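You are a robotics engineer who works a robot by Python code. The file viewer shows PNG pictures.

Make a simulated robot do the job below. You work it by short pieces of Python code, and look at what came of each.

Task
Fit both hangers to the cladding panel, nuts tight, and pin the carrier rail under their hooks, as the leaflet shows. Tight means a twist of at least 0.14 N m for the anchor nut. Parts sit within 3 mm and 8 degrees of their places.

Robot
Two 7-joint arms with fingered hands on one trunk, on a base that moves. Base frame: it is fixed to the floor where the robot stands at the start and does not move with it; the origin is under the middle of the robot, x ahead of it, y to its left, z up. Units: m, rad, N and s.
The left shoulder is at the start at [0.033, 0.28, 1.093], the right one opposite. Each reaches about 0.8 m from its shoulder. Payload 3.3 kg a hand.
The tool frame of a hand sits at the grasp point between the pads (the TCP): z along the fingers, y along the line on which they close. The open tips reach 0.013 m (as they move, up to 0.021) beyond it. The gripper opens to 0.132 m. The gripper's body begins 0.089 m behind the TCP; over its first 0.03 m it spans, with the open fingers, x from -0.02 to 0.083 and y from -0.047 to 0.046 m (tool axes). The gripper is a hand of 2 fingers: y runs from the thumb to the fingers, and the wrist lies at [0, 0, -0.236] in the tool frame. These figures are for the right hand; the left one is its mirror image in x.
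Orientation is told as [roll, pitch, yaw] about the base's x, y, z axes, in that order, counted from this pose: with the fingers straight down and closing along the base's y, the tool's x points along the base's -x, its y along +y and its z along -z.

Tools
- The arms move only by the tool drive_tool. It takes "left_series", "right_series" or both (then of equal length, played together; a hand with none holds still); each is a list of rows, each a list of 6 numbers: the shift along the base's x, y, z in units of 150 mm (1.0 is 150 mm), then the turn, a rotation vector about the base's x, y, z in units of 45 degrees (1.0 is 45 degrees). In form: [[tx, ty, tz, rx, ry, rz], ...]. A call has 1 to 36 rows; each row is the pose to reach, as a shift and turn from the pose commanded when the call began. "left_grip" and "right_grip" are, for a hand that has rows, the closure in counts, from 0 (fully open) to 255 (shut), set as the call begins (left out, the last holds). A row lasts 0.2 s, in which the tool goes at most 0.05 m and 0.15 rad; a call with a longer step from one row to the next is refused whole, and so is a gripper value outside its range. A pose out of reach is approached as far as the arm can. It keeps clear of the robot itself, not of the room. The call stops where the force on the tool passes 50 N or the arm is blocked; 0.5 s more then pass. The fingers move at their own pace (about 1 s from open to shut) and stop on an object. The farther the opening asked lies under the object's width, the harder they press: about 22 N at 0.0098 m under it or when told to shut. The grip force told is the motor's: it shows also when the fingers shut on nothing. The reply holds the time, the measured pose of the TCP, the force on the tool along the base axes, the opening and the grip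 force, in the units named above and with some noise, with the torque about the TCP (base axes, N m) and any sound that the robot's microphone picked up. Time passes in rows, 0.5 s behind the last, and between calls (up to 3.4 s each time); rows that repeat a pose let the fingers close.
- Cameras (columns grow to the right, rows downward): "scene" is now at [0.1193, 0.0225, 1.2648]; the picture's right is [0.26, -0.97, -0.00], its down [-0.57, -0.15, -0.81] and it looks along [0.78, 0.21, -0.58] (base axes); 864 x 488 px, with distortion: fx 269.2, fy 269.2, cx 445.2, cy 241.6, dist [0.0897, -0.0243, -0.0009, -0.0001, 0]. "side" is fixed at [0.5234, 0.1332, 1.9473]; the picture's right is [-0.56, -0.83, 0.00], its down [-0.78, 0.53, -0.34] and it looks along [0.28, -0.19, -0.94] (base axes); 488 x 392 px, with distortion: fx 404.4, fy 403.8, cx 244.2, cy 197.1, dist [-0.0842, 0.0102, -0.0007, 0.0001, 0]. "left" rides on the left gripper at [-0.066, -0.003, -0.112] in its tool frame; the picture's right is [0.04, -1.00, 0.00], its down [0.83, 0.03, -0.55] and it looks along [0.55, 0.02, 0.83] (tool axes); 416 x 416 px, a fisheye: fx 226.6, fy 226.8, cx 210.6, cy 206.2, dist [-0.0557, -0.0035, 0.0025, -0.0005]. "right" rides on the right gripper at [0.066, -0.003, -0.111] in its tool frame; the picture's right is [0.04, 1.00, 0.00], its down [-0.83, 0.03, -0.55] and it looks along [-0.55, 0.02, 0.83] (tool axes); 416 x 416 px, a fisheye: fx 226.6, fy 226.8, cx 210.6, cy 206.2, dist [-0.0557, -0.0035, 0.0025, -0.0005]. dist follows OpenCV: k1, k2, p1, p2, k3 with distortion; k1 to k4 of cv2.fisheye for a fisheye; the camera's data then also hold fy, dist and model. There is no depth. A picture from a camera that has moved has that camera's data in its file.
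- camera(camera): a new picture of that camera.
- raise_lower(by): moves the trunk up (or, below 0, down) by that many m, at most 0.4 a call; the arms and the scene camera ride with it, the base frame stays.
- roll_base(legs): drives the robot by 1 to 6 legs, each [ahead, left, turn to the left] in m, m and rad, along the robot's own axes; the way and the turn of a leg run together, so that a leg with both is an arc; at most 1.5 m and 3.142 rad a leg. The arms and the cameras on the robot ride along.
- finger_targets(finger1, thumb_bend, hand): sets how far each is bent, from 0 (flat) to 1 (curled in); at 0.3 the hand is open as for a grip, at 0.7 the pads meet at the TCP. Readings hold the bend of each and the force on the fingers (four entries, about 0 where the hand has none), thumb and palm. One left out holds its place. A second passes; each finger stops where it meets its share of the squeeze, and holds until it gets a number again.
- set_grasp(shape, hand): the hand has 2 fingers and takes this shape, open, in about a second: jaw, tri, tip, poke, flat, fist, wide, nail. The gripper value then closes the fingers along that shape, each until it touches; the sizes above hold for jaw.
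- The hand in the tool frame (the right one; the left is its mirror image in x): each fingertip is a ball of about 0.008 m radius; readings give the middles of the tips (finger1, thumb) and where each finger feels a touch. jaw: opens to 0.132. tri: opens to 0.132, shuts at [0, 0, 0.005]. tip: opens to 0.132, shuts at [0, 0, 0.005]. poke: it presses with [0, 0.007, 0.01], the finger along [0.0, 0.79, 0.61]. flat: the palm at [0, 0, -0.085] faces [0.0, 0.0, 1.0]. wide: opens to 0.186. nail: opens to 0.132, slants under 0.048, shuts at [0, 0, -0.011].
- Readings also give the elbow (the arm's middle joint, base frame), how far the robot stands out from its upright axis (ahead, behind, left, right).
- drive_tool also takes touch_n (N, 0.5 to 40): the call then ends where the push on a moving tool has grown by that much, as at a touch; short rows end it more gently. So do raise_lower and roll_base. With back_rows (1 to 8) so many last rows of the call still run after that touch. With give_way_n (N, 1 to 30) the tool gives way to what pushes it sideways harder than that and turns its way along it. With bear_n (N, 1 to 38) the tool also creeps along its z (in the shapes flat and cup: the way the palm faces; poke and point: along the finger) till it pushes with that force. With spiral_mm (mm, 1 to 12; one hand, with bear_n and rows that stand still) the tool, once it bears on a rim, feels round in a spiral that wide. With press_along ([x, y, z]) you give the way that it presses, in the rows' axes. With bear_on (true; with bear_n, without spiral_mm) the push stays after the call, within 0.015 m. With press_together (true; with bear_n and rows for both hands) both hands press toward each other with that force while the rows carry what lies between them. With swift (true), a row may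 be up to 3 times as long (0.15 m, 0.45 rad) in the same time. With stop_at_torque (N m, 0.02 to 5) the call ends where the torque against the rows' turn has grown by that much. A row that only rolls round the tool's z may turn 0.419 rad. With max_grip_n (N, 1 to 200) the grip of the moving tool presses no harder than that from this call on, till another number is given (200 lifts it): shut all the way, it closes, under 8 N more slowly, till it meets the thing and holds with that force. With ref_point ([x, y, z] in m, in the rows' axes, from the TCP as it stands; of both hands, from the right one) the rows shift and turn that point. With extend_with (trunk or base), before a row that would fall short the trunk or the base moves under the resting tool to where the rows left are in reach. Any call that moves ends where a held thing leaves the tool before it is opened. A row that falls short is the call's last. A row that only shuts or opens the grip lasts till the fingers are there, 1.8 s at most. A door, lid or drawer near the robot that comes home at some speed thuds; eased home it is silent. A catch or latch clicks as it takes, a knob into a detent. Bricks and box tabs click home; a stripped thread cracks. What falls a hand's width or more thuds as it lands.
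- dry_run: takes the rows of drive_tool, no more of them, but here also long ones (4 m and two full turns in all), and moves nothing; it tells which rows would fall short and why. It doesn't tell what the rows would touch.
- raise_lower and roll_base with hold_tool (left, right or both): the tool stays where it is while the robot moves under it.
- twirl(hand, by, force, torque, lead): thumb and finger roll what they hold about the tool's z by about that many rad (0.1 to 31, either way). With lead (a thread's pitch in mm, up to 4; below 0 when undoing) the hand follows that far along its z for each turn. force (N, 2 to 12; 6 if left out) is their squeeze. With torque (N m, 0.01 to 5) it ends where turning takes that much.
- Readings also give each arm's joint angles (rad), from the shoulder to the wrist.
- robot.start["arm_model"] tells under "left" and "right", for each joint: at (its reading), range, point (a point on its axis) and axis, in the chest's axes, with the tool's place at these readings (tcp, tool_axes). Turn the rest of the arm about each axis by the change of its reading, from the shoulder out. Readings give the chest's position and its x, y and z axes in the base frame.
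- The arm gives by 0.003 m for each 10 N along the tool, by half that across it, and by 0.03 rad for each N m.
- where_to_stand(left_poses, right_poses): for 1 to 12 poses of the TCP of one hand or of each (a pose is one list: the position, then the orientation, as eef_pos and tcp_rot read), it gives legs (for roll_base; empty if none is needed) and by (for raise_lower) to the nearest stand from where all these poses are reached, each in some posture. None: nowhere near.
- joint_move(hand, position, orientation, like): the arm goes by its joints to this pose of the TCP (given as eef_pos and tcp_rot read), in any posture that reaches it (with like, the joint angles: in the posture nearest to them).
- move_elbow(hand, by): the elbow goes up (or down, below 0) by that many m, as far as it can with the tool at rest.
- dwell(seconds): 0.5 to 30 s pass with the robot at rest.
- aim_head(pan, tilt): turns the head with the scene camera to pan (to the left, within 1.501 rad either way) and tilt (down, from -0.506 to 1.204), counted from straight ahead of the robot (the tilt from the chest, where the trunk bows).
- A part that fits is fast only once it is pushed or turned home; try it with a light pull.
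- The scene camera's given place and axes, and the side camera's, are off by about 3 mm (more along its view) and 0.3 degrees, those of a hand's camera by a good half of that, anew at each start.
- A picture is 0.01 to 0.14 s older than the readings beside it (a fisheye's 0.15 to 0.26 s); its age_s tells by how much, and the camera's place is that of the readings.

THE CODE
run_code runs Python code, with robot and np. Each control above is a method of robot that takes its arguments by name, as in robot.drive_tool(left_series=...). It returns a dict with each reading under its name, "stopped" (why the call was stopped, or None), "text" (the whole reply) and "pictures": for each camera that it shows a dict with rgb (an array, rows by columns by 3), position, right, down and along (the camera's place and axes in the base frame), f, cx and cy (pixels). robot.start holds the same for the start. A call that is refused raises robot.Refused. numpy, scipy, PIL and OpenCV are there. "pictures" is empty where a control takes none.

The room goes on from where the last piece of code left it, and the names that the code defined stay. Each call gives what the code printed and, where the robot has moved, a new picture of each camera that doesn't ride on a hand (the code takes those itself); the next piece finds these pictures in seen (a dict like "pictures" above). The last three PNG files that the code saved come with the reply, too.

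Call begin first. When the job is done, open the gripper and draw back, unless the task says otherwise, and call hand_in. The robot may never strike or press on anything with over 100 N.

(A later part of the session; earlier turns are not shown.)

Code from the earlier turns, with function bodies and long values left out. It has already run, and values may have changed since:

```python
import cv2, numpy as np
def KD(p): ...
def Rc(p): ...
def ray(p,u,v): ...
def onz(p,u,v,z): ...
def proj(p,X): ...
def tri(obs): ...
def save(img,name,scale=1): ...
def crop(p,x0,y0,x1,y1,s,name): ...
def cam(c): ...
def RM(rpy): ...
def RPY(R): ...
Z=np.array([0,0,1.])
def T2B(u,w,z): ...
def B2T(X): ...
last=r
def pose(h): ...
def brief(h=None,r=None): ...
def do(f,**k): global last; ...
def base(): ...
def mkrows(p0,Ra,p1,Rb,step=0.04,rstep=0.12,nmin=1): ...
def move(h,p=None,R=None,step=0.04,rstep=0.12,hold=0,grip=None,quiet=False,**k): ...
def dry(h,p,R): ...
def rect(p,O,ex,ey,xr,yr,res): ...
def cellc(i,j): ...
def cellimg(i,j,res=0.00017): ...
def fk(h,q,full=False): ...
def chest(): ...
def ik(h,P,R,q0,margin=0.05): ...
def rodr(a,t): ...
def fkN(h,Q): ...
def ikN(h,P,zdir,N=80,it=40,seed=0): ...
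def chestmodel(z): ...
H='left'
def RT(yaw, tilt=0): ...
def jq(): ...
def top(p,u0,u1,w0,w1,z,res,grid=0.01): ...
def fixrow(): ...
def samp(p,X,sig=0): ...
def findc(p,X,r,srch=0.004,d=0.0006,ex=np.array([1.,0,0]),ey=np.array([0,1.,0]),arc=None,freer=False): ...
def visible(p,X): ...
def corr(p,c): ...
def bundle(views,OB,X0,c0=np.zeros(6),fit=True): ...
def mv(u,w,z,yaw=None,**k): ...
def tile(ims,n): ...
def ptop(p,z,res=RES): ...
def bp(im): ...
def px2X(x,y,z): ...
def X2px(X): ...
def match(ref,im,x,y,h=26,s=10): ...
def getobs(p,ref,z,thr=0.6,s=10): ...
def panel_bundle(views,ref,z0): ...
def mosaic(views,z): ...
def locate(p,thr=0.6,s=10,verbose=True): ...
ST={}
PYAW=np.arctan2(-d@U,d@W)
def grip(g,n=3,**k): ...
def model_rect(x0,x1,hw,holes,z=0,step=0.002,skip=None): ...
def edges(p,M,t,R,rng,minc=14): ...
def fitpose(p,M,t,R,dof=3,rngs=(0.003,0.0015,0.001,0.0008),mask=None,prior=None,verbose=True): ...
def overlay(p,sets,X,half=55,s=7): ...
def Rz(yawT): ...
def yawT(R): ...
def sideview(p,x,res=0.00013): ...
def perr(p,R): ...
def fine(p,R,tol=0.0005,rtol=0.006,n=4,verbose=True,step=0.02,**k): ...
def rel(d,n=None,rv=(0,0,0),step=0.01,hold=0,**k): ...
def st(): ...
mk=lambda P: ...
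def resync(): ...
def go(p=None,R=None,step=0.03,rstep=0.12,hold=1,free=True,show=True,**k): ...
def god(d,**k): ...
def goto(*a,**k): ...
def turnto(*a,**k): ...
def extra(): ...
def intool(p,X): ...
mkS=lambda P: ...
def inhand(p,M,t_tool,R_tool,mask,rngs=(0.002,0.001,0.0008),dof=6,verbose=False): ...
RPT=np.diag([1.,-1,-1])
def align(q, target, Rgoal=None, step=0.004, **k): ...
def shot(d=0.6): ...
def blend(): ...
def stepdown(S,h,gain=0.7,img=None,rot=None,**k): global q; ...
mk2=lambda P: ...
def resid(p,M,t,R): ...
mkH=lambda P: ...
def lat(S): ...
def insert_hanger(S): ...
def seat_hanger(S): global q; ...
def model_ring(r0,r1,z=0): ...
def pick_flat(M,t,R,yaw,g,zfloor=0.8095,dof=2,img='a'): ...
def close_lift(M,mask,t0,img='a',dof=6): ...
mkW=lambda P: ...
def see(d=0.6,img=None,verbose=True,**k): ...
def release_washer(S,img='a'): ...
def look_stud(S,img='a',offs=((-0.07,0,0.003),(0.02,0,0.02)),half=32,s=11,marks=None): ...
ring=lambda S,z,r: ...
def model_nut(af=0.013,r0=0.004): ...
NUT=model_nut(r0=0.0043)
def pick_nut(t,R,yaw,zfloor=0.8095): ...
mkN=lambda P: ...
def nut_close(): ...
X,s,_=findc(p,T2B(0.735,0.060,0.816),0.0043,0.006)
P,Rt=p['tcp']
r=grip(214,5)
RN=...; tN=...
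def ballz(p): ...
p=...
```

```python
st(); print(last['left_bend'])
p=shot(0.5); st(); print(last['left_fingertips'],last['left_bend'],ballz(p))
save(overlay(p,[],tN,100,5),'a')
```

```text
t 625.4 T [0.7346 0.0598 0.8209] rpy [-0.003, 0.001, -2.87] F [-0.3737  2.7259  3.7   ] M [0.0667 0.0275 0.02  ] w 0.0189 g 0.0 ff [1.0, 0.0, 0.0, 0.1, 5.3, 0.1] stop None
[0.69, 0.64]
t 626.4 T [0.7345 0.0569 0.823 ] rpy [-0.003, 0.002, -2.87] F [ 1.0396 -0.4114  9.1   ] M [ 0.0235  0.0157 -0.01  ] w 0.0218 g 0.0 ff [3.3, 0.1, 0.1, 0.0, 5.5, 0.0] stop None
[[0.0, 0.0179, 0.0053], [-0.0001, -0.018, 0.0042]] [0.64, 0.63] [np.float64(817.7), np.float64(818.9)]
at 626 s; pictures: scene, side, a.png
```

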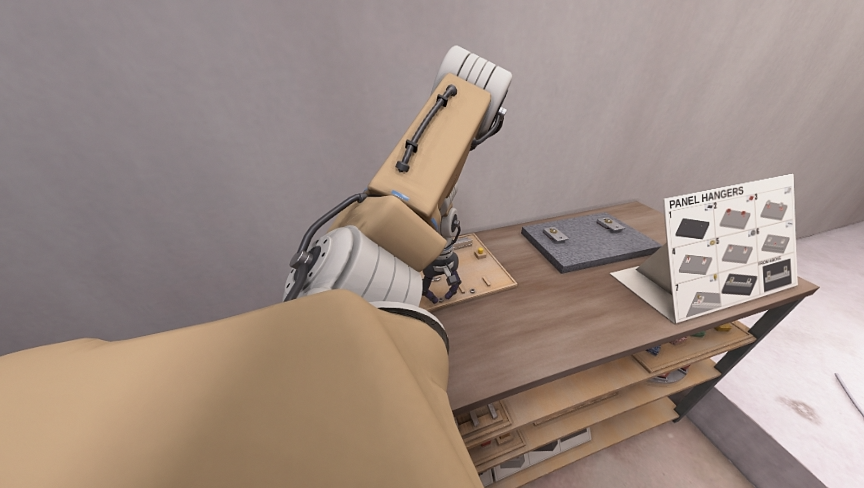

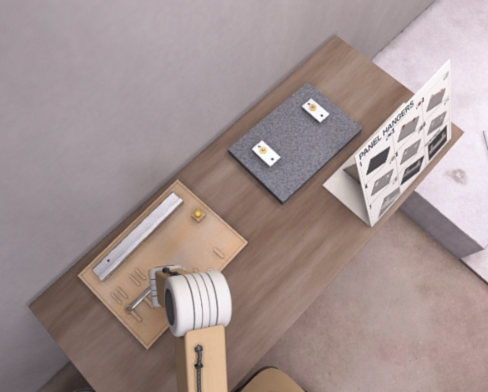

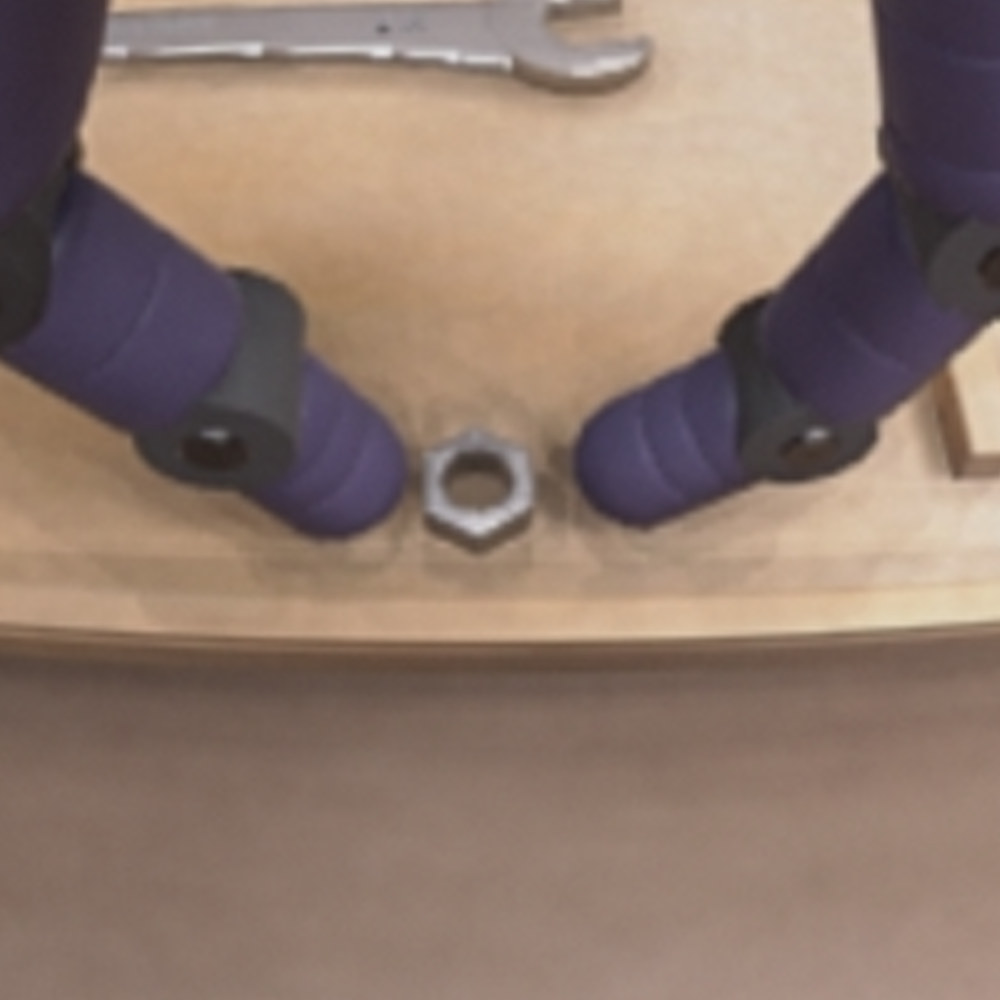

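```python
god(0.004*Z,step=0.002,hold=3)
for i in range(2):
    p=shot(); tN,RN=fitpose(p,NUT,tN,RN,3,rngs=(0.002,0.001,0.0008),verbose=False); e=tN-p['tcp'][0]; print(B2T(e)*1e3)
    if np.linalg.norm(e[:2])<0.0008: break
    god(np.r_[e[:2]*0.8,0],step=0.002,show=False)
god(0*Z,hold=7,bear_n=2)
god(0*Z,hold=8,bear_n=2,left_grip=255,max_grip_n=3)
ims=[]
p=shot(0.5); print(last['left_fingertips'],ballz(p),last['left_width']); ims.append(overlay(p,[],p['tcp'][0]-0.006*Z,35,8))
god(0.004*Z,step=0.002,hold=0)
for k in range(3):
    p=shot(1.0); print(last['left_fingertips'],ballz(p),last['left_width'],last['left_finger forces']); ims.append(overlay(p,[],p['tcp'][0]-0.006*Z,35,8))
save(tile(ims,2),'a')
```

```text
t 628.1 T [0.7344 0.0581 0.8244] rpy [-0.002, 0.001, -2.87] F [ 1.1378 -0.9409  1.8   ] M [-0.1039 -0.0608 -0.01  ] w 0.0217 g 0.1 ff [2.3, 0.1, 0.1, 0.0, 0.0, 0.0] stop None
[-0.6259 -1.193  -7.7868]
[ 0.2555  2.506  -7.0498]
t 632.3 T [0.7332 0.0599 0.8227] rpy [-0.005, 0.001, -2.87] F [0.3331 0.6473 2.3   ] M [ 0.0392 -0.0078 -0.04  ] w 0.0216 g 0.0 ff [0.0, 0.1, 0.0, 0.0, 2.2, 0.1] stop None
t 634.6 T [0.7333 0.0585 0.8242] rpy [-0.003, 0.001, -2.87] F [ 1.2749 -0.2544  2.4   ] M [0.   0.   0.03] w 0.0066 g 2.6 ff [3.9, 0.1, 0.1, 0.0, 3.6, 0.0] stop None
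[[-0.0001, 0.0124, 0.0063], [0.0, -0.0109, 0.0037]] [np.float64(818.0), np.float64(820.6)] 0.0066
t 636.0 T [0.7322 0.0599 0.8274] rpy [-0.002, 0.001, -2.87] F [0.4706 0.314  0.3   ] M [ 0.0137  0.0177 -0.02  ] w 0.0058 g 3.0 ff [0.0, 0.1, 0.0, 0.0, 0.0, 0.0] stop None
[[-0.0001, 0.0075, 0.0056], [0.0002, -0.0055, 0.0047]] [np.float64(823.8), np.float64(824.7)] 0.0001 [0.1, 0.0, 0.0, 0.0, 0.0, 0.0]
[[-0.0001, 0.0075, 0.0056], [0.0002, -0.0055, 0.0047]] [np.float64(823.8), np.float64(824.7)] 0.0001 [0.0, 0.1, 0.1, 0.0, 0.0, 0.0]
[[-0.0001, 0.0075, 0.0056], [0.0002, -0.0055, 0.0047]] [np.float64(823.8), np.float64(824.7)] 0.0001 [0.0, 0.0, 0.0, 0.0, 0.1, 0.0]
at 639 s; pictures: scene, side, a.png
```

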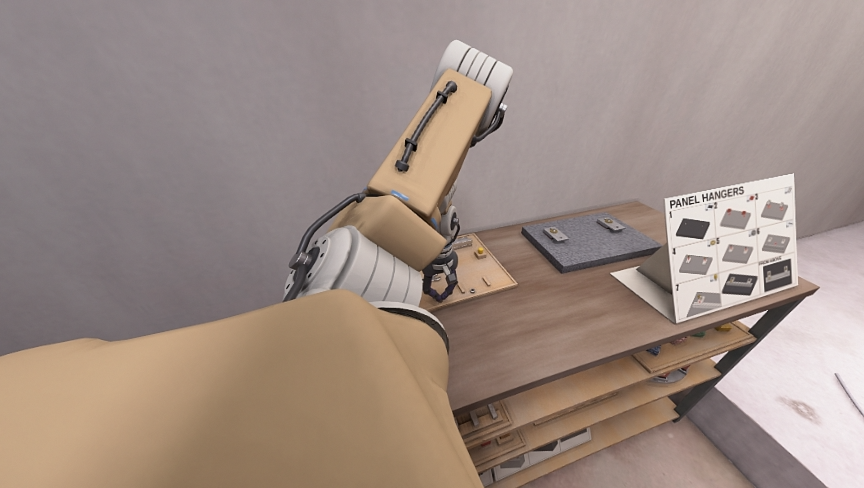

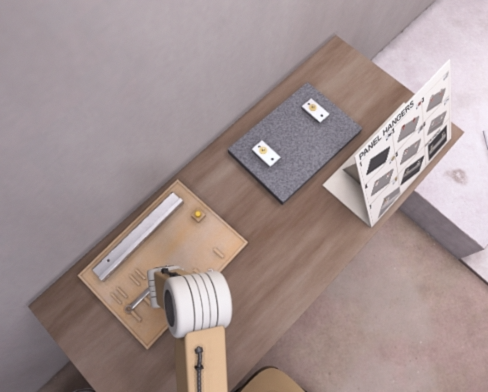

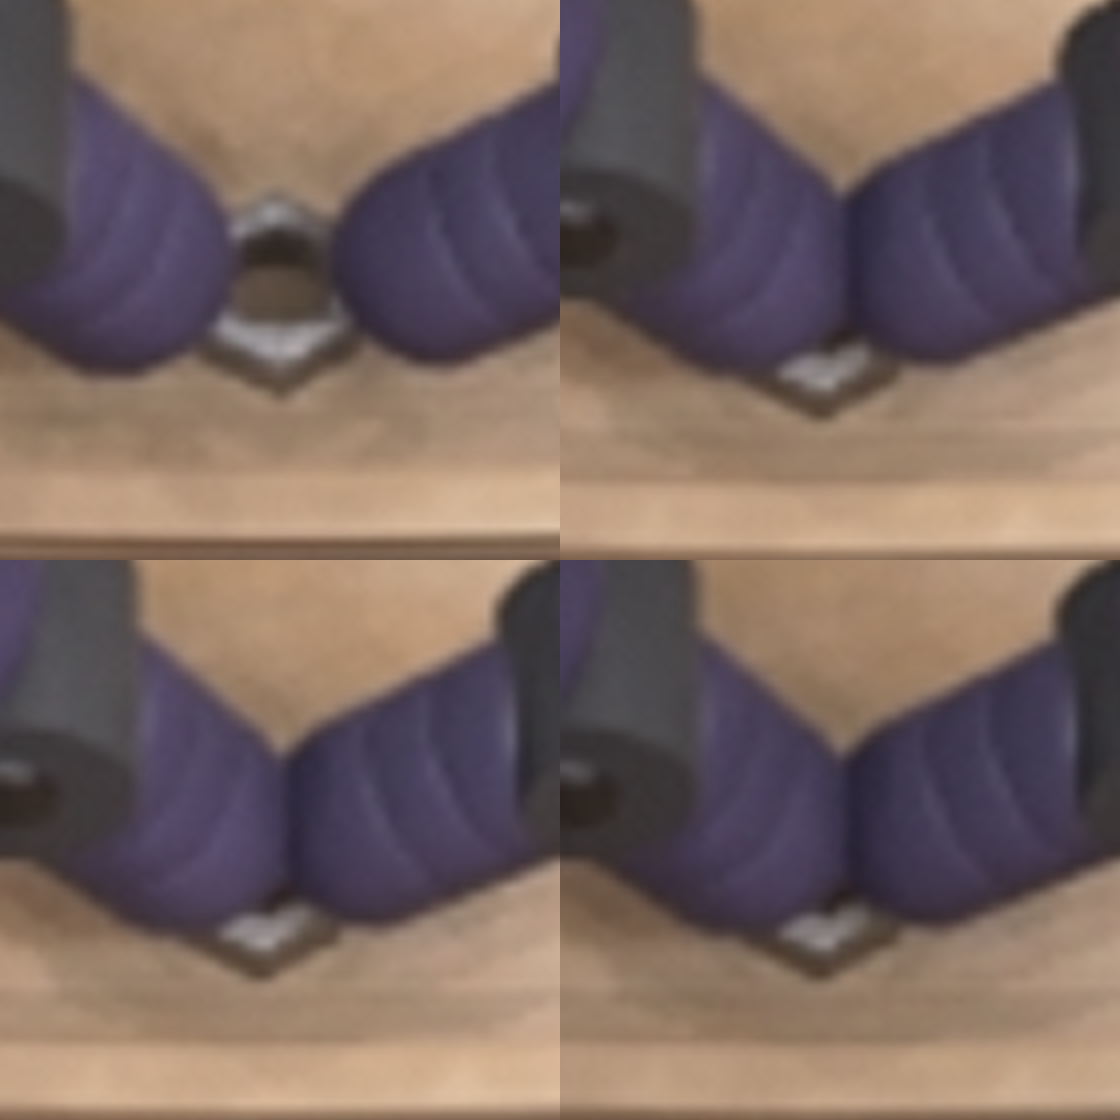

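```python
god(0.015*Z,hold=3,left_grip=205,max_grip_n=200,step=0.005)
do('set_grasp',shape='nail',hand=H); r=grip(212,5); print(r['left_width'],r['left_fingertips'])
def findnut(p,guess,yaw=0.06):
    X,s,_=findc(p,guess,0.0043,0.005)
    return fitpose(p,NUT,X,Rz(yaw),3,rngs=(0.0012,0.001,0.0008),verbose=False)
def over_nut(tN,RN,yaw,ztcp,tol=0.0008):
    p=shot(); tN,RN=findnut(p,tN,yawT(RN)); print('nut',B2T(tN),yawT(RN))
    for i in range(6):
        ym=np.mean([x[1] for x in last['left_fingertips']])
        e=tN-(p['tcp'][0]+p['tcp'][1][:,1]*ym); dz=ztcp-p['tcp'][0][2]; print('off',B2T(e)[:2]*1e3,'dz',round(dz*1e3,1))
        if i>1 and np.linalg.norm(e[:2])<tol and abs(dz)<0.0007: break
        god(np.r_[e[:2]*(1 if i==0 else 0.7),dz+0.009 if i==0 else dz*(1 if i==1 else 0.7)],R=RT(yaw),step=0.004,show=False)
        p=shot(); tN,RN=fitpose(p,NUT,tN,RN,3,rngs=(0.0015,0.001,0.0008),verbose=False)
    return tN,RN,p
tN,RN,p=over_nut(tN,RN,np.pi+0.07,0.8088)
print(ballz(p),last['left_fingertips'])
ims=[overlay(p,[],p['tcp'][0]+0.007*Z,35,8)]
god(0*Z,hold=8,left_grip=255,max_grip_n=5)
p=shot(0.5); print(last['left_fingertips'],ballz(p),last['left_width'],last['left_finger forces']); ims.append(overlay(p,[],p['tcp'][0]+0.007*Z,35,8))
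save(tile(ims,2),'a')
```

```text
t 640.4 T [0.7336 0.0589 0.8417] rpy [-0.003, 0.001, -2.87] F [ 0.8041 -0.0585  0.5   ] M [ 0.0039 -0.0314  0.02  ] w 0.025 g 0.0 ff [0.0, 0.0, 0.0, 0.0, 0.0, 0.1] stop None
0.0224 [[-0.0002, 0.0192, -0.0106], [0.0001, -0.02, -0.0121]]
nut [0.7345 0.0604 0.816 ] 0.0675510653917728
off [1.1315 0.986 ] dz -34.1
off [0.046  0.8541] dz -8.4
off [-0.2363  1.2256] dz 1.4
off [-2.8992 -0.1973] dz -0.8
off [-0.5394 -1.3231] dz -1.1
off [ 2.206  -2.1994] dz -0.6
[np.float64(819.5), np.float64(820.7)] [[-0.0002, 0.0192, -0.0106], [0.0001, -0.02, -0.0121]]
t 656.4 T [0.733  0.0584 0.8077] rpy [0.006, -0.005, -2.869] F [-0.2746  0.1568  1.8   ] M [-0.0118 -0.0078  0.    ] w 0.0086 g 4.5 ff [4.2, 0.0, 0.0, 0.0, 4.1, 0.1] stop None
[[0.0001, 0.0108, -0.0105], [0.0003, -0.0129, -0.0118]] [np.float64(819.4), np.float64(820.6)] 0.0086 [4.3, 0.0, 0.1, 0.0, 4.0, 0.0]
at 657 s; pictures: scene, side, a.png
```

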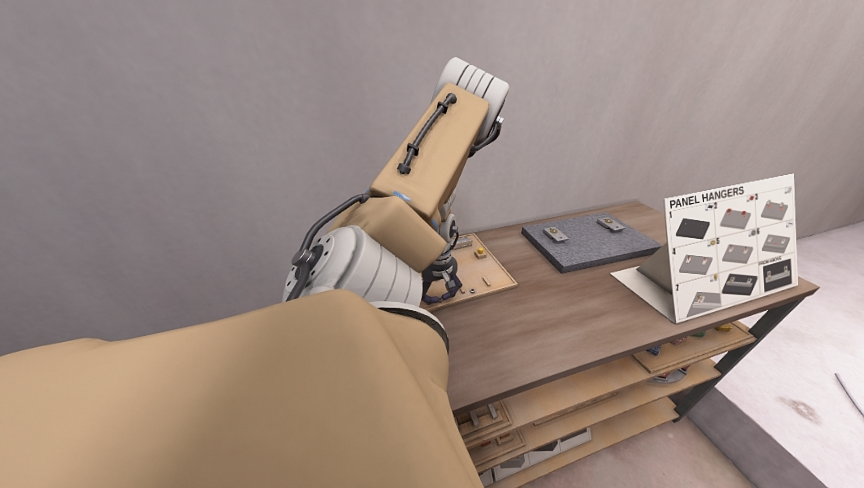

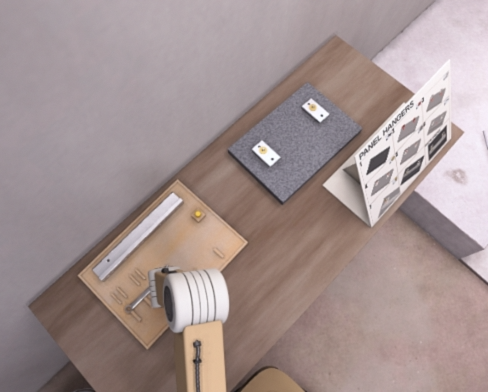

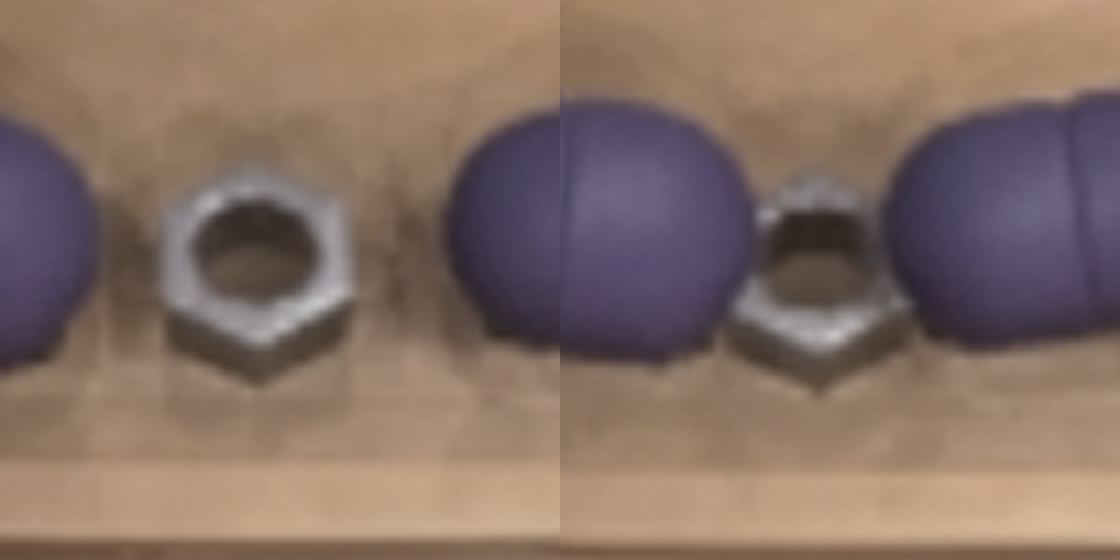

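```python
ims=[]
for k in range(4):
    god(0.002*Z,step=0.001,hold=0,show=False)
    p=shot(0.8); print(last['left_fingertips'],ballz(p),last['left_width'],last['left_finger forces'],last['left_wrist_force'],last['stopped']); ims.append(overlay(p,[],p['tcp'][0]+0.007*Z,35,8))
    if last['left_width']<0.003: break
save(tile(ims,2),'a')
```

```text
[[0.0001, 0.0108, -0.0105], [0.0003, -0.0129, -0.0118]] [np.float64(821.9), np.float64(823.1)] 0.0079 [3.3, 0.0, 0.0, 0.1, 3.4, 0.1] [0.5, 1.0, -0.1] None
[[0.0001, 0.0108, -0.0105], [0.0003, -0.0129, -0.0118]] [np.float64(822.4), np.float64(823.6)] 0.0079 [3.3, 0.0, 0.0, 0.0, 3.3, 0.0] [0.5, -0.3, 0.0] None
[[0.0001, 0.0108, -0.0105], [0.0003, -0.0129, -0.0118]] [np.float64(823.7), np.float64(824.8)] 0.008 [3.3, 0.0, 0.0, 0.0, 3.4, 0.0] [0.7, -0.1, -0.1] None
[[0.0001, 0.0108, -0.0105], [0.0003, -0.0129, -0.0118]] [np.float64(827.8), np.float64(828.9)] 0.008 [3.3, 0.1, 0.1, 0.0, 3.5, 0.0] [-0.8, 1.7, -0.5] None
at 664 s; pictures: scene, side, a.png
```

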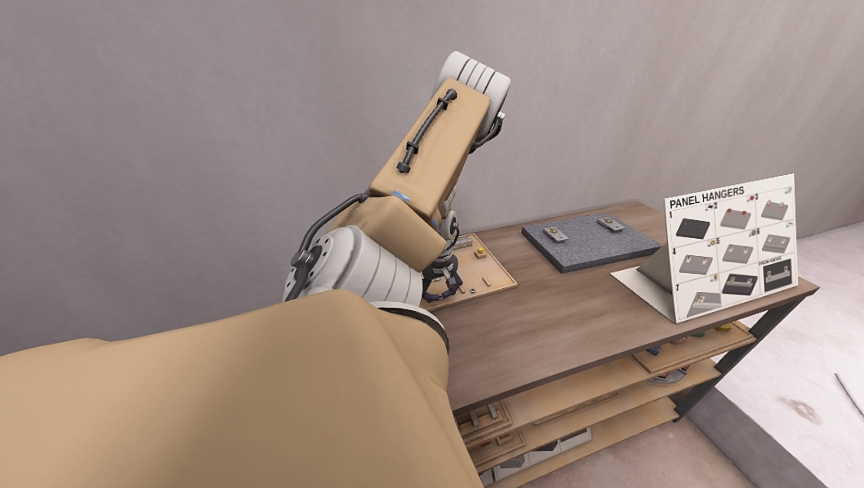

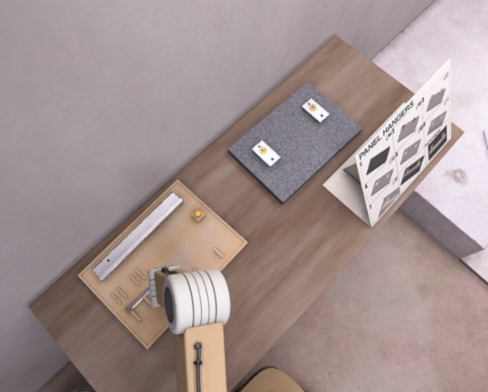

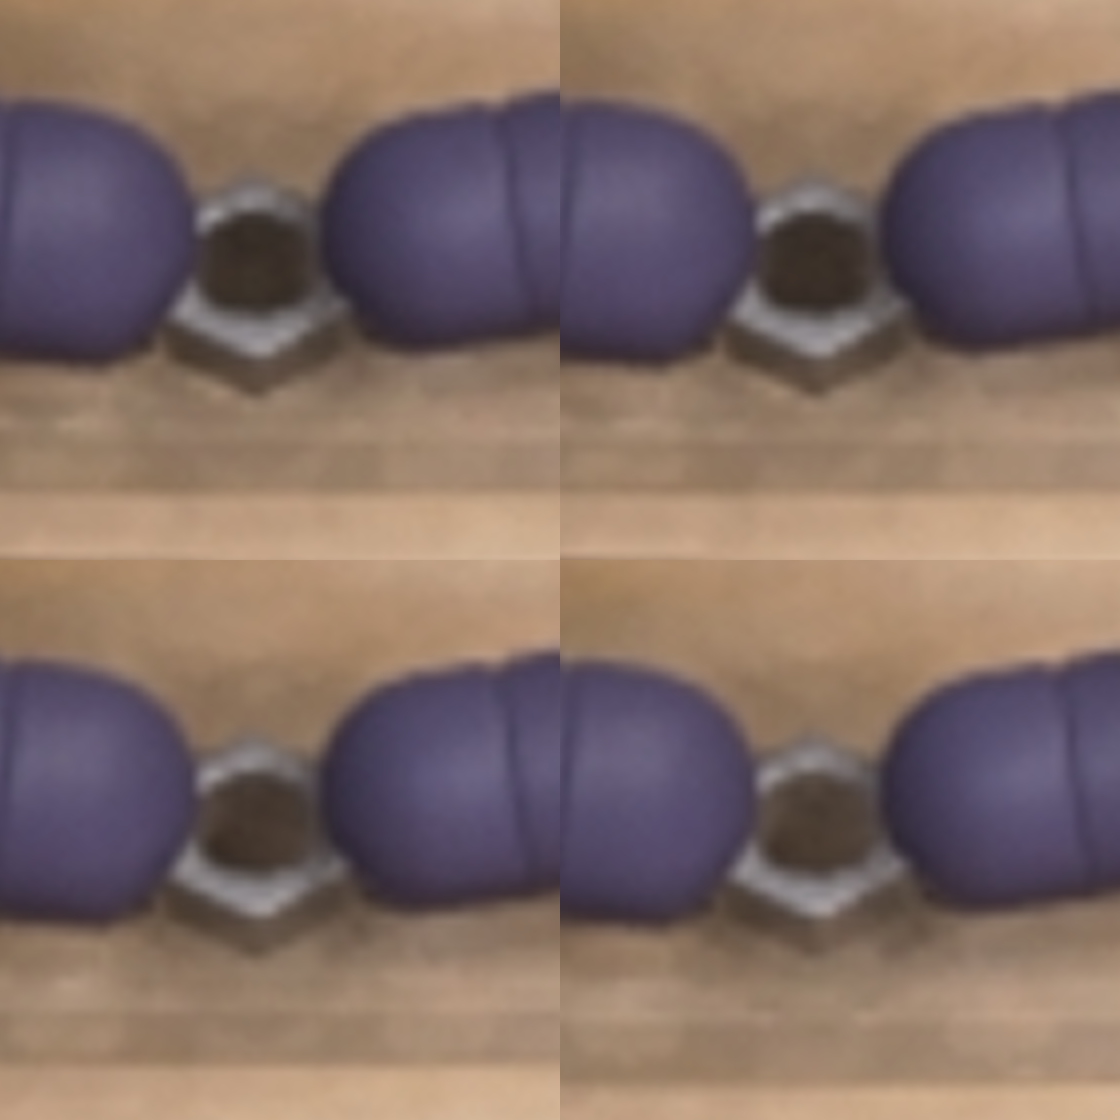

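```python
mkN=lambda P:(np.abs(P[:,1])<0.0036)
tt,Rtl,t,R=inhand(p,NUT,np.array([0.0015,-0.001,-0.0068]),RPT,mkN,(0.0015,0.001,0.0008),dof=2,verbose=True); print(tt*1e3)
save(overlay(p,[(NUT[0]@R.T+t,(0,255,0))],t,30,12),'a')
go(T2B(0.76,0.06,0.845),step=0.006,show=False)
go(T2B(0.84,0.05,0.872),RT(np.pi+PYAW),step=0.012,show=False)
goto(0.175,-0.22,-np.pi/2); st()
HELD={'M':NUT,'t':tt,'R':Rtl,'mask':mkN,'dof':2,'rngs':(0.0012,0.0008)}
S=ST['sL']
go(S+0.012*Z,RT(np.pi+PYAW),step=0.008)
q=see(); save(overlay(q,[(NUT[0]@q['R'].T+q['t'],(0,255,0))],q['t'],45,10),'b'); jq()
```

```text
fit n 30 med px 0.20 T [0.7352 0.0599 0.824 ] rpy_T [-0.0079  0.0036  0.0735]
[ 1.222  -1.3454 -6.8022]
base T [ 0.1717 -0.2217] -1.574 None
t 671.5 T [ 0.8492 -0.4277  0.8705] rpy [0.002, 0.0, -2.979] F [-0.5686 -0.2944 -0.1   ] M [0.0137 0.0177 0.02  ] w 0.008 g 4.9 ff [3.3, 0.0, 0.0, 0.0, 3.3, 0.0] stop None
t 673.0 T [ 0.884  -0.3996  0.867 ] rpy [0.002, -0.002, -2.979] F [ 0.2551 -0.2549  0.9   ] M [-0.0216 -0.0059  0.01  ] w 0.008 g 5.1 ff [3.4, 0.1, 0.0, 0.0, 3.4, 0.0] stop None
part T [ 0.8853 -0.3987  0.875 ] rpy [-0.002 -0.    -0.002] in tool [ 1.2 -1.5 -6.8] reg shift [-0.  -1.1  0.8] Fz 0.6
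q [2.374, 0.878, 2.03, 1.391, 0.522, 0.618, 2.178] elbowT [ 0.6905 -0.3753  1.2888] chestz 1.1807
at 674 s; pictures: scene, side, a.png, b.png
```

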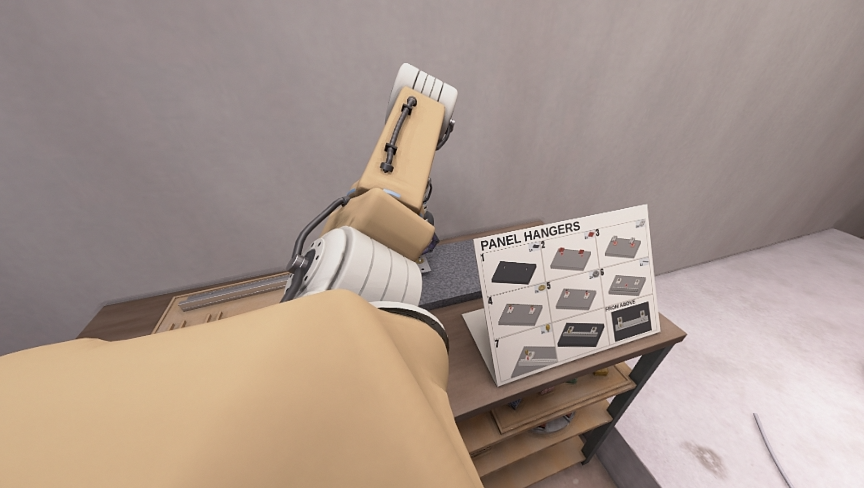

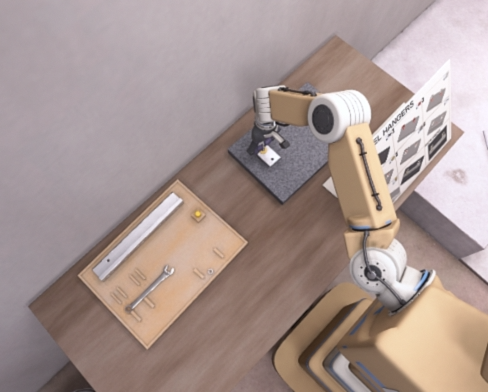

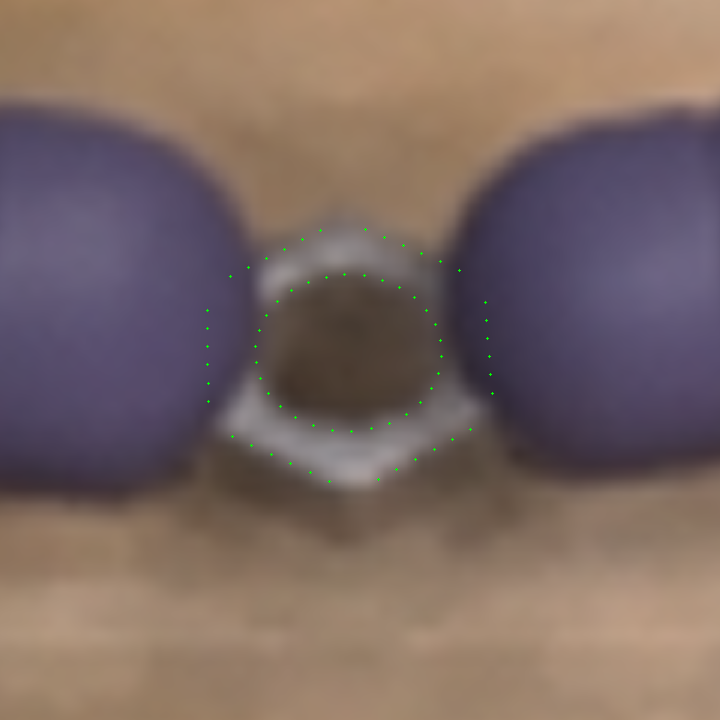

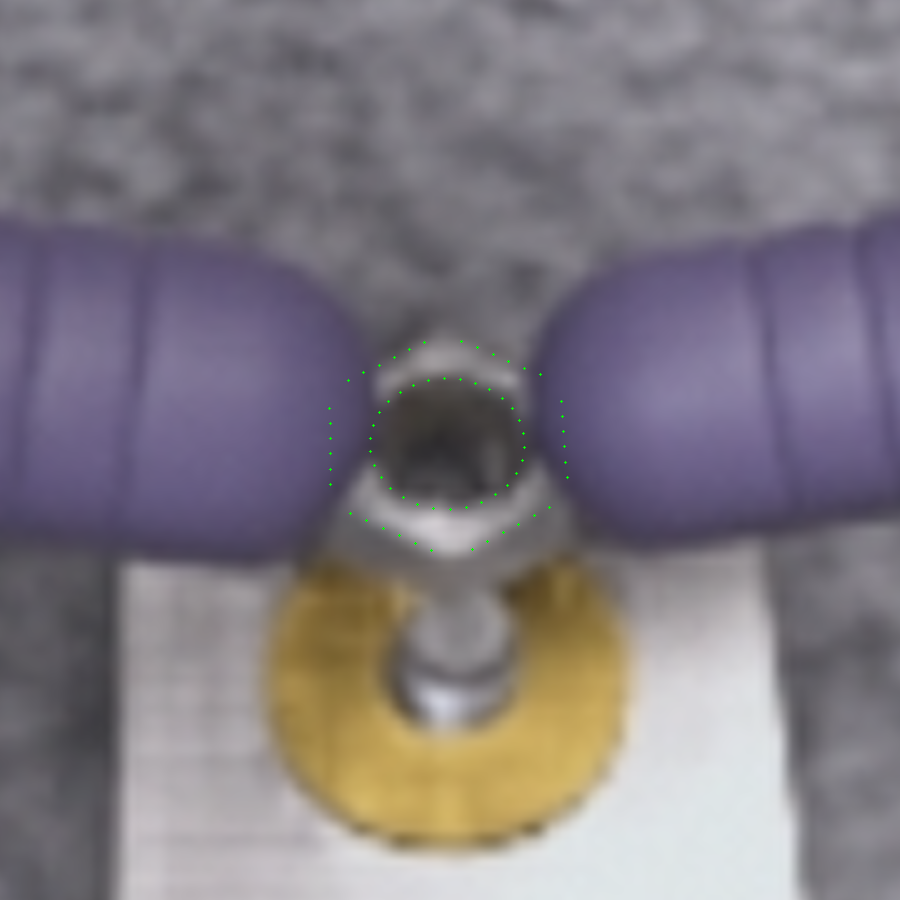

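```python
stepdown(S,0.011,gain=1.0)
for i in range(5):
    stepdown(S,0.0092,gain=0.6)
    if lat(S)<0.0005: break
def nutimg(name): save(overlay(q,[(NUT[0]@q['R'].T+q['t'],(0,255,0)),(ring(S,S[2],0.0032),(255,0,0))],q['t'],40,11),name)
nutimg('a')
stepdown(S,0.0055,gain=0.5,touch_n=2); nutimg('b')
```

```text
err [-0.2  0.5 11.4] rpy [-0.002 -0.001 -0.002] in tool [ 1.4 -1.5 -6.8] F [-0.7  0.2 -0.3] ff 3.3 3.3 None
err [-0.1 -0.3 10.5] rpy [-0.003 -0.001 -0.002] in tool [ 1.4 -1.4 -6.8] F [0.  0.2 0.2] ff 3.3 3.2 None
err [-0.3 -0.4  5.3] rpy [-0.002 -0.001 -0.002] in tool [ 0.1 -1.6 -6.8] F [ 0.1  1.6 -0.2] ff 3.2 3.8 None
at 679 s; pictures: scene, side, a.png, b.png
```

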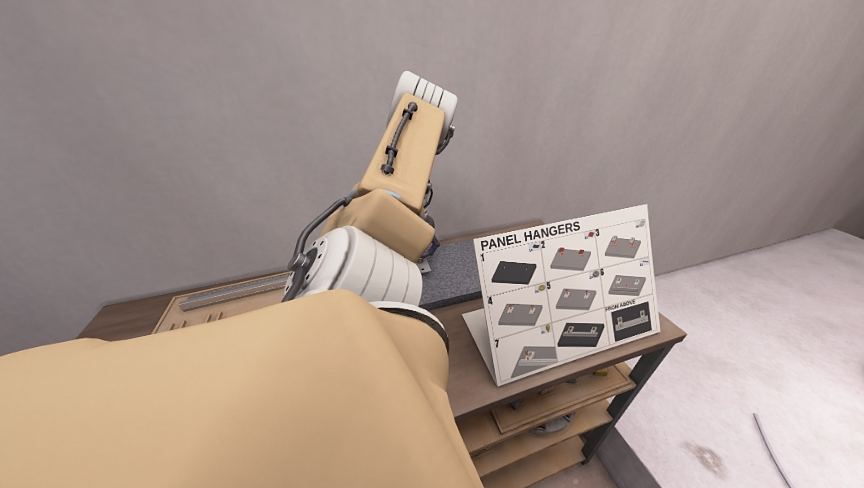

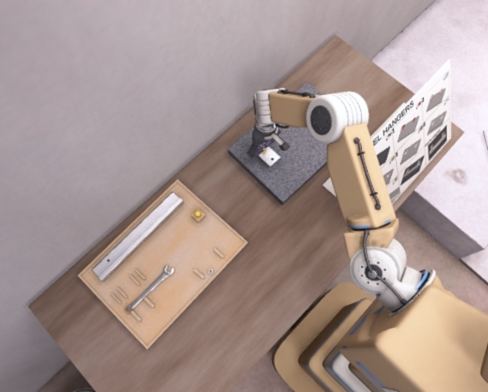

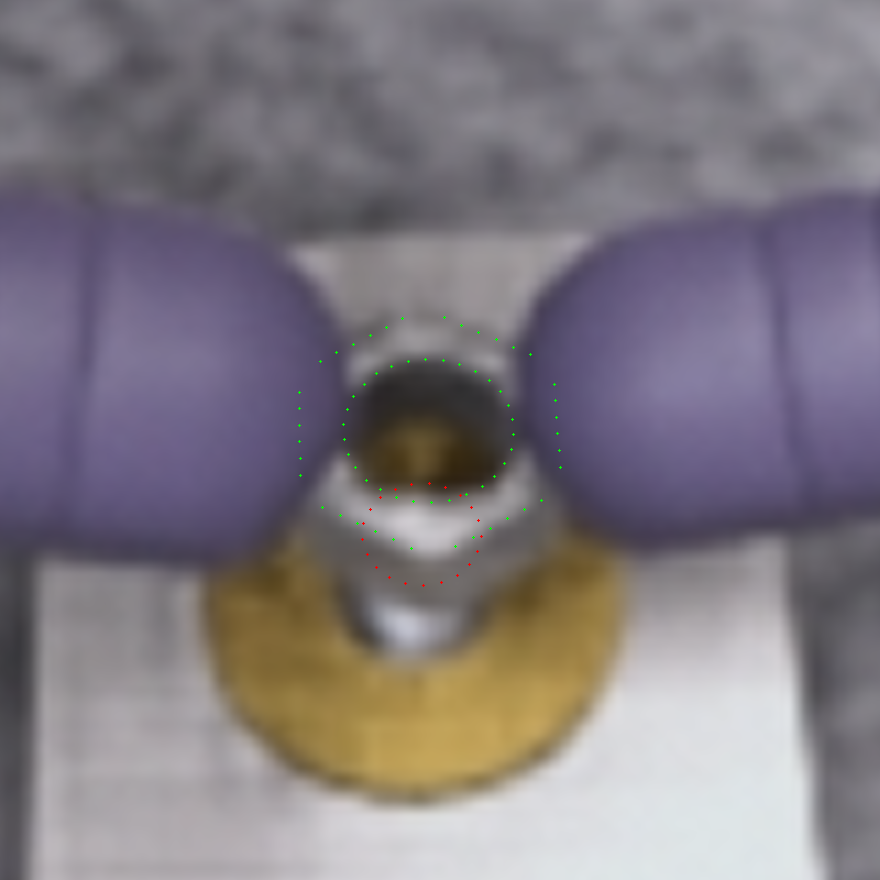

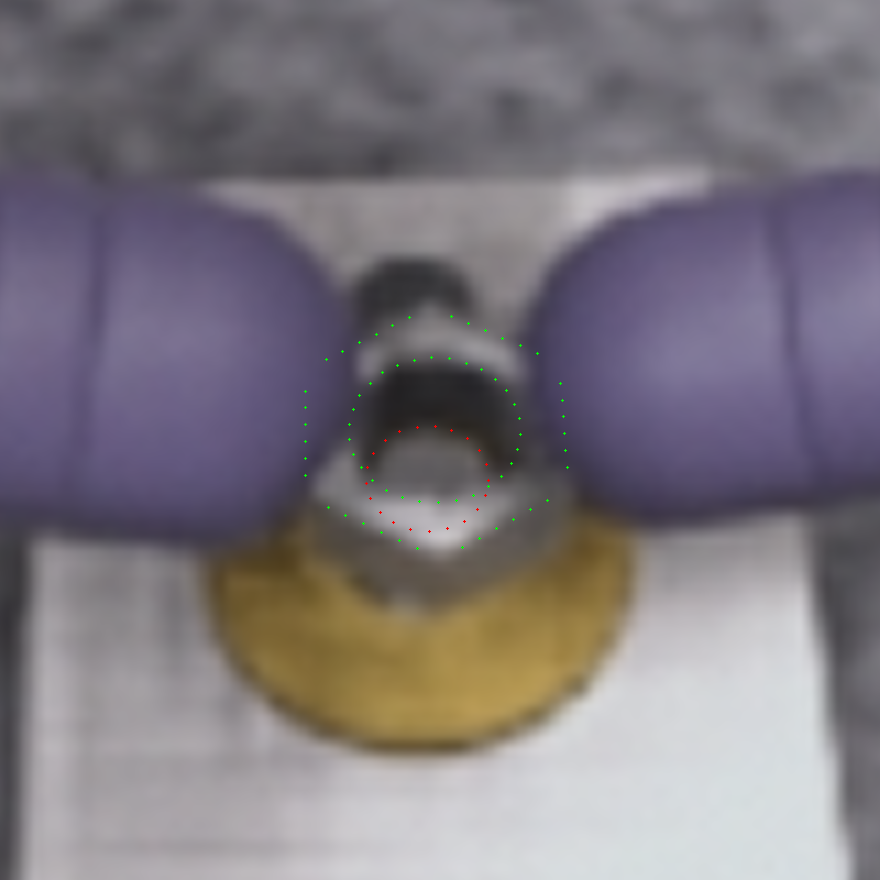

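```python
def nutstate(img=None):
    global q
    q=see(0.5,verbose=False)
    print('nut-S',np.round(B2T(q['t']-S)*1e3,1),'tcp-S',np.round(B2T(q['tcp'][0]-S)*1e3,1),'in tool',np.round(HELD['t']*1e3,1),'F',np.round(B2T(last['left_wrist_force']),1),'Mz',last['left_ft_torque'][2],'w',last['left_width'],'ff',last['left_finger forces'][0],last['left_finger forces'][4],'q7',last['left_joint angles'][6])
    if img: nutimg(img)
def nutimg(name): save(overlay(q,[(ring(S,S[2],0.0032),(255,0,0))],S+0.003*Z,40,11),name)
god(0*Z,hold=6,bear_n=2); nutstate('a')
def wturn(ang,rate=0.2,axis=None,dz=0,hold=1,**k):
    n=int(np.ceil(abs(ang)/rate)); rows=[[0,0,dz*(i/n)/0.15,0,0,ang*(i/n)/(np.pi/4)] for i in range(1,n+1)]; rows+=[rows[-1]]*hold
    if axis is not None: k['ref_point']=[float(x) for x in axis]
    r=do('drive_tool',left_series=rows,**k); resync(); st(); extra(); return r
def axisoff(): 
    d=S-q['tcp'][0]; return np.r_[d[:2],0]
wturn(-1.0,0.14,axis=axisoff(),bear_n=2); nutstate('b')
```

```text
t 680.3 T [ 0.882  -0.4019  0.8528] rpy [0.002, 0.0, -2.979] F [-0.5499  1.8433  2.1   ] M [-0.0294 -0.0451  0.    ] w 0.0075 g 4.7 ff [2.9, 0.0, 0.0, 0.0, 5.3, 0.0] stop None
nut-S [-0.9 -0.2  4. ] tcp-S [-0.9 -2.1 -2.7] in tool [-0.  -1.9 -6.8] F [0.2 2.3 2.5] Mz -0.02 w 0.0076 ff 2.8 5.4 q7 2.178
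t 682.9 T [ 0.881  -0.4003  0.854 ] rpy [0.0, 0.001, 2.303] F [-0.2944  0.5686  2.    ] M [-0.002   0.0412 -0.02  ] w 0.0059 g 5.0 ff [5.5, 0.0, 0.0, 0.1, 5.1, 0.1] stop None
nut-S [-0.8  0.7  4.2] tcp-S [-1.7  0.  -2.5] in tool [-0.1 -1.1 -6.8] F [0.5 0.  2.3] Mz 0.04 w 0.0059 ff 5.7 5.1 q7 1.363
at 683 s; pictures: scene, side, a.png, b.png
```

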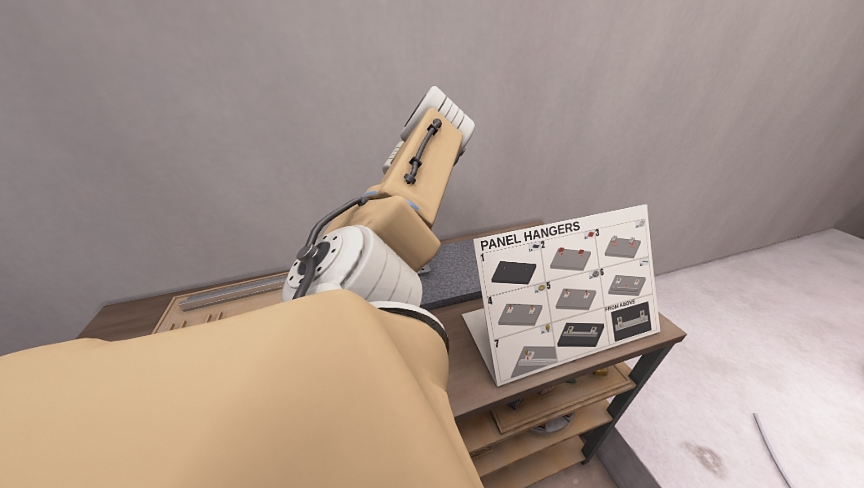

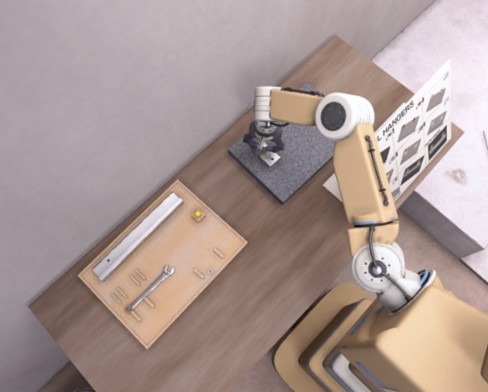

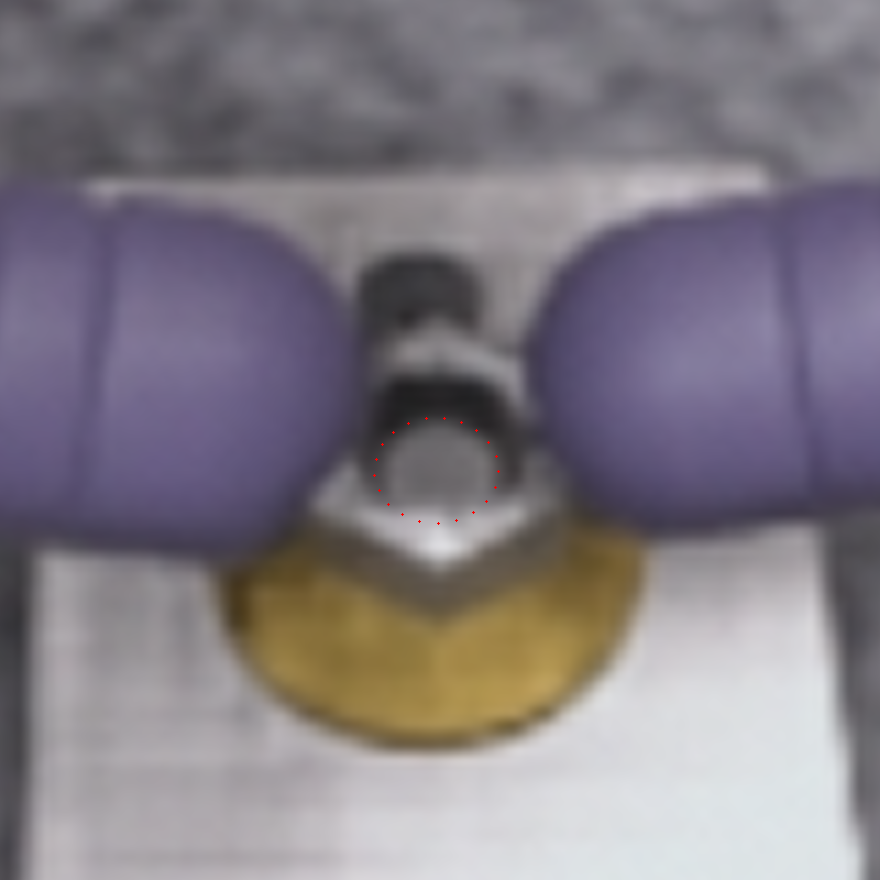

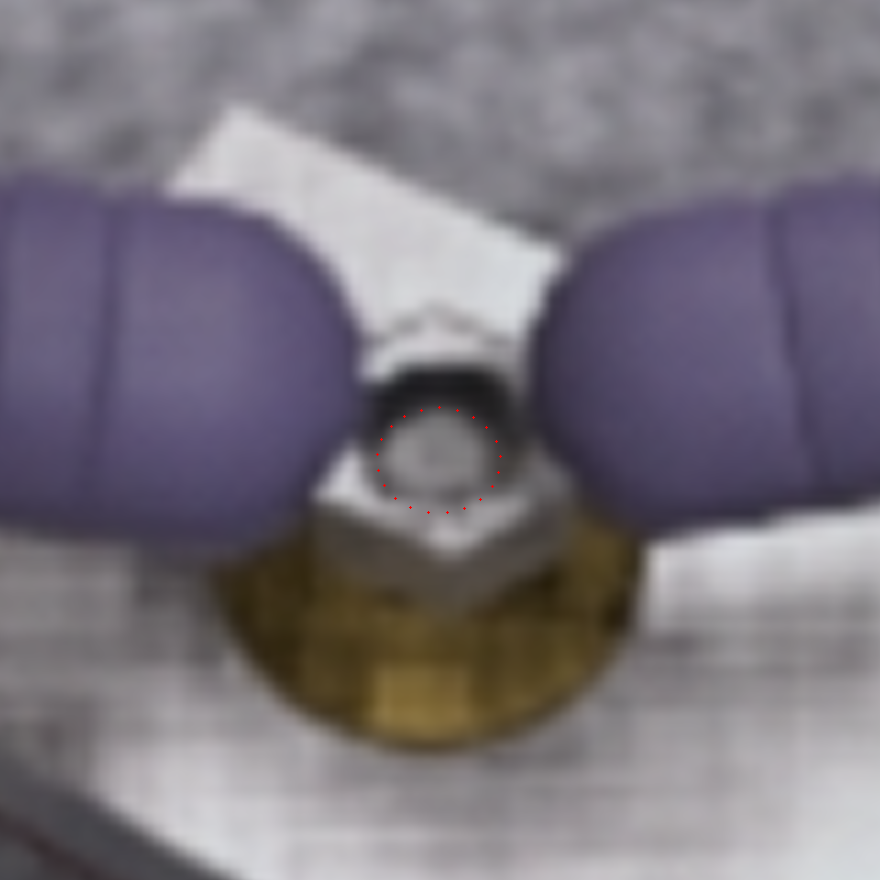

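```python
wturn(-1.6,0.14,axis=axisoff(),bear_n=2); nutstate('a')
wturn(-1.7,0.14,axis=axisoff(),bear_n=2); nutstate('b')
```

```text
t 686.2 T [ 0.8829 -0.3975  0.8532] rpy [0.006, -0.001, 0.705] F [-0.5488 -0.7062  2.3   ] M [ 0.0098 -0.002   0.    ] w 0.0059 g 5.0 ff [5.5, 0.0, 0.0, 0.1, 5.1, 0.1] stop None
nut-S [0.3 0.7 3.7] tcp-S [-0.1  1.3 -3. ] in tool [ 0.  -0.7 -6.8] F [-1.8 -1.1  2.3] Mz 0.01 w 0.0059 ff 5.5 5.0 q7 0.035
t 689.8 T [ 0.8842 -0.3988  0.8535] rpy [0.0, 0.007, -0.995] F [-3.9027 -0.1388  0.5   ] M [ 0.0373 -0.0176  0.    ] w 0.0055 g 4.9 ff [3.1, 0.0, 0.0, 0.1, 6.7, 0.0] stop None
nut-S [ 0.4 -1.2  3.8] tcp-S [ 1.8 -0.4 -3. ] in tool [-0.2 -1.6 -6.8] F [-2.5 -1.6  1.3] Mz 0.04 w 0.0055 ff 3.4 6.2 q7 -1.494
at 690 s; pictures: scene, side, a.png, b.png
```

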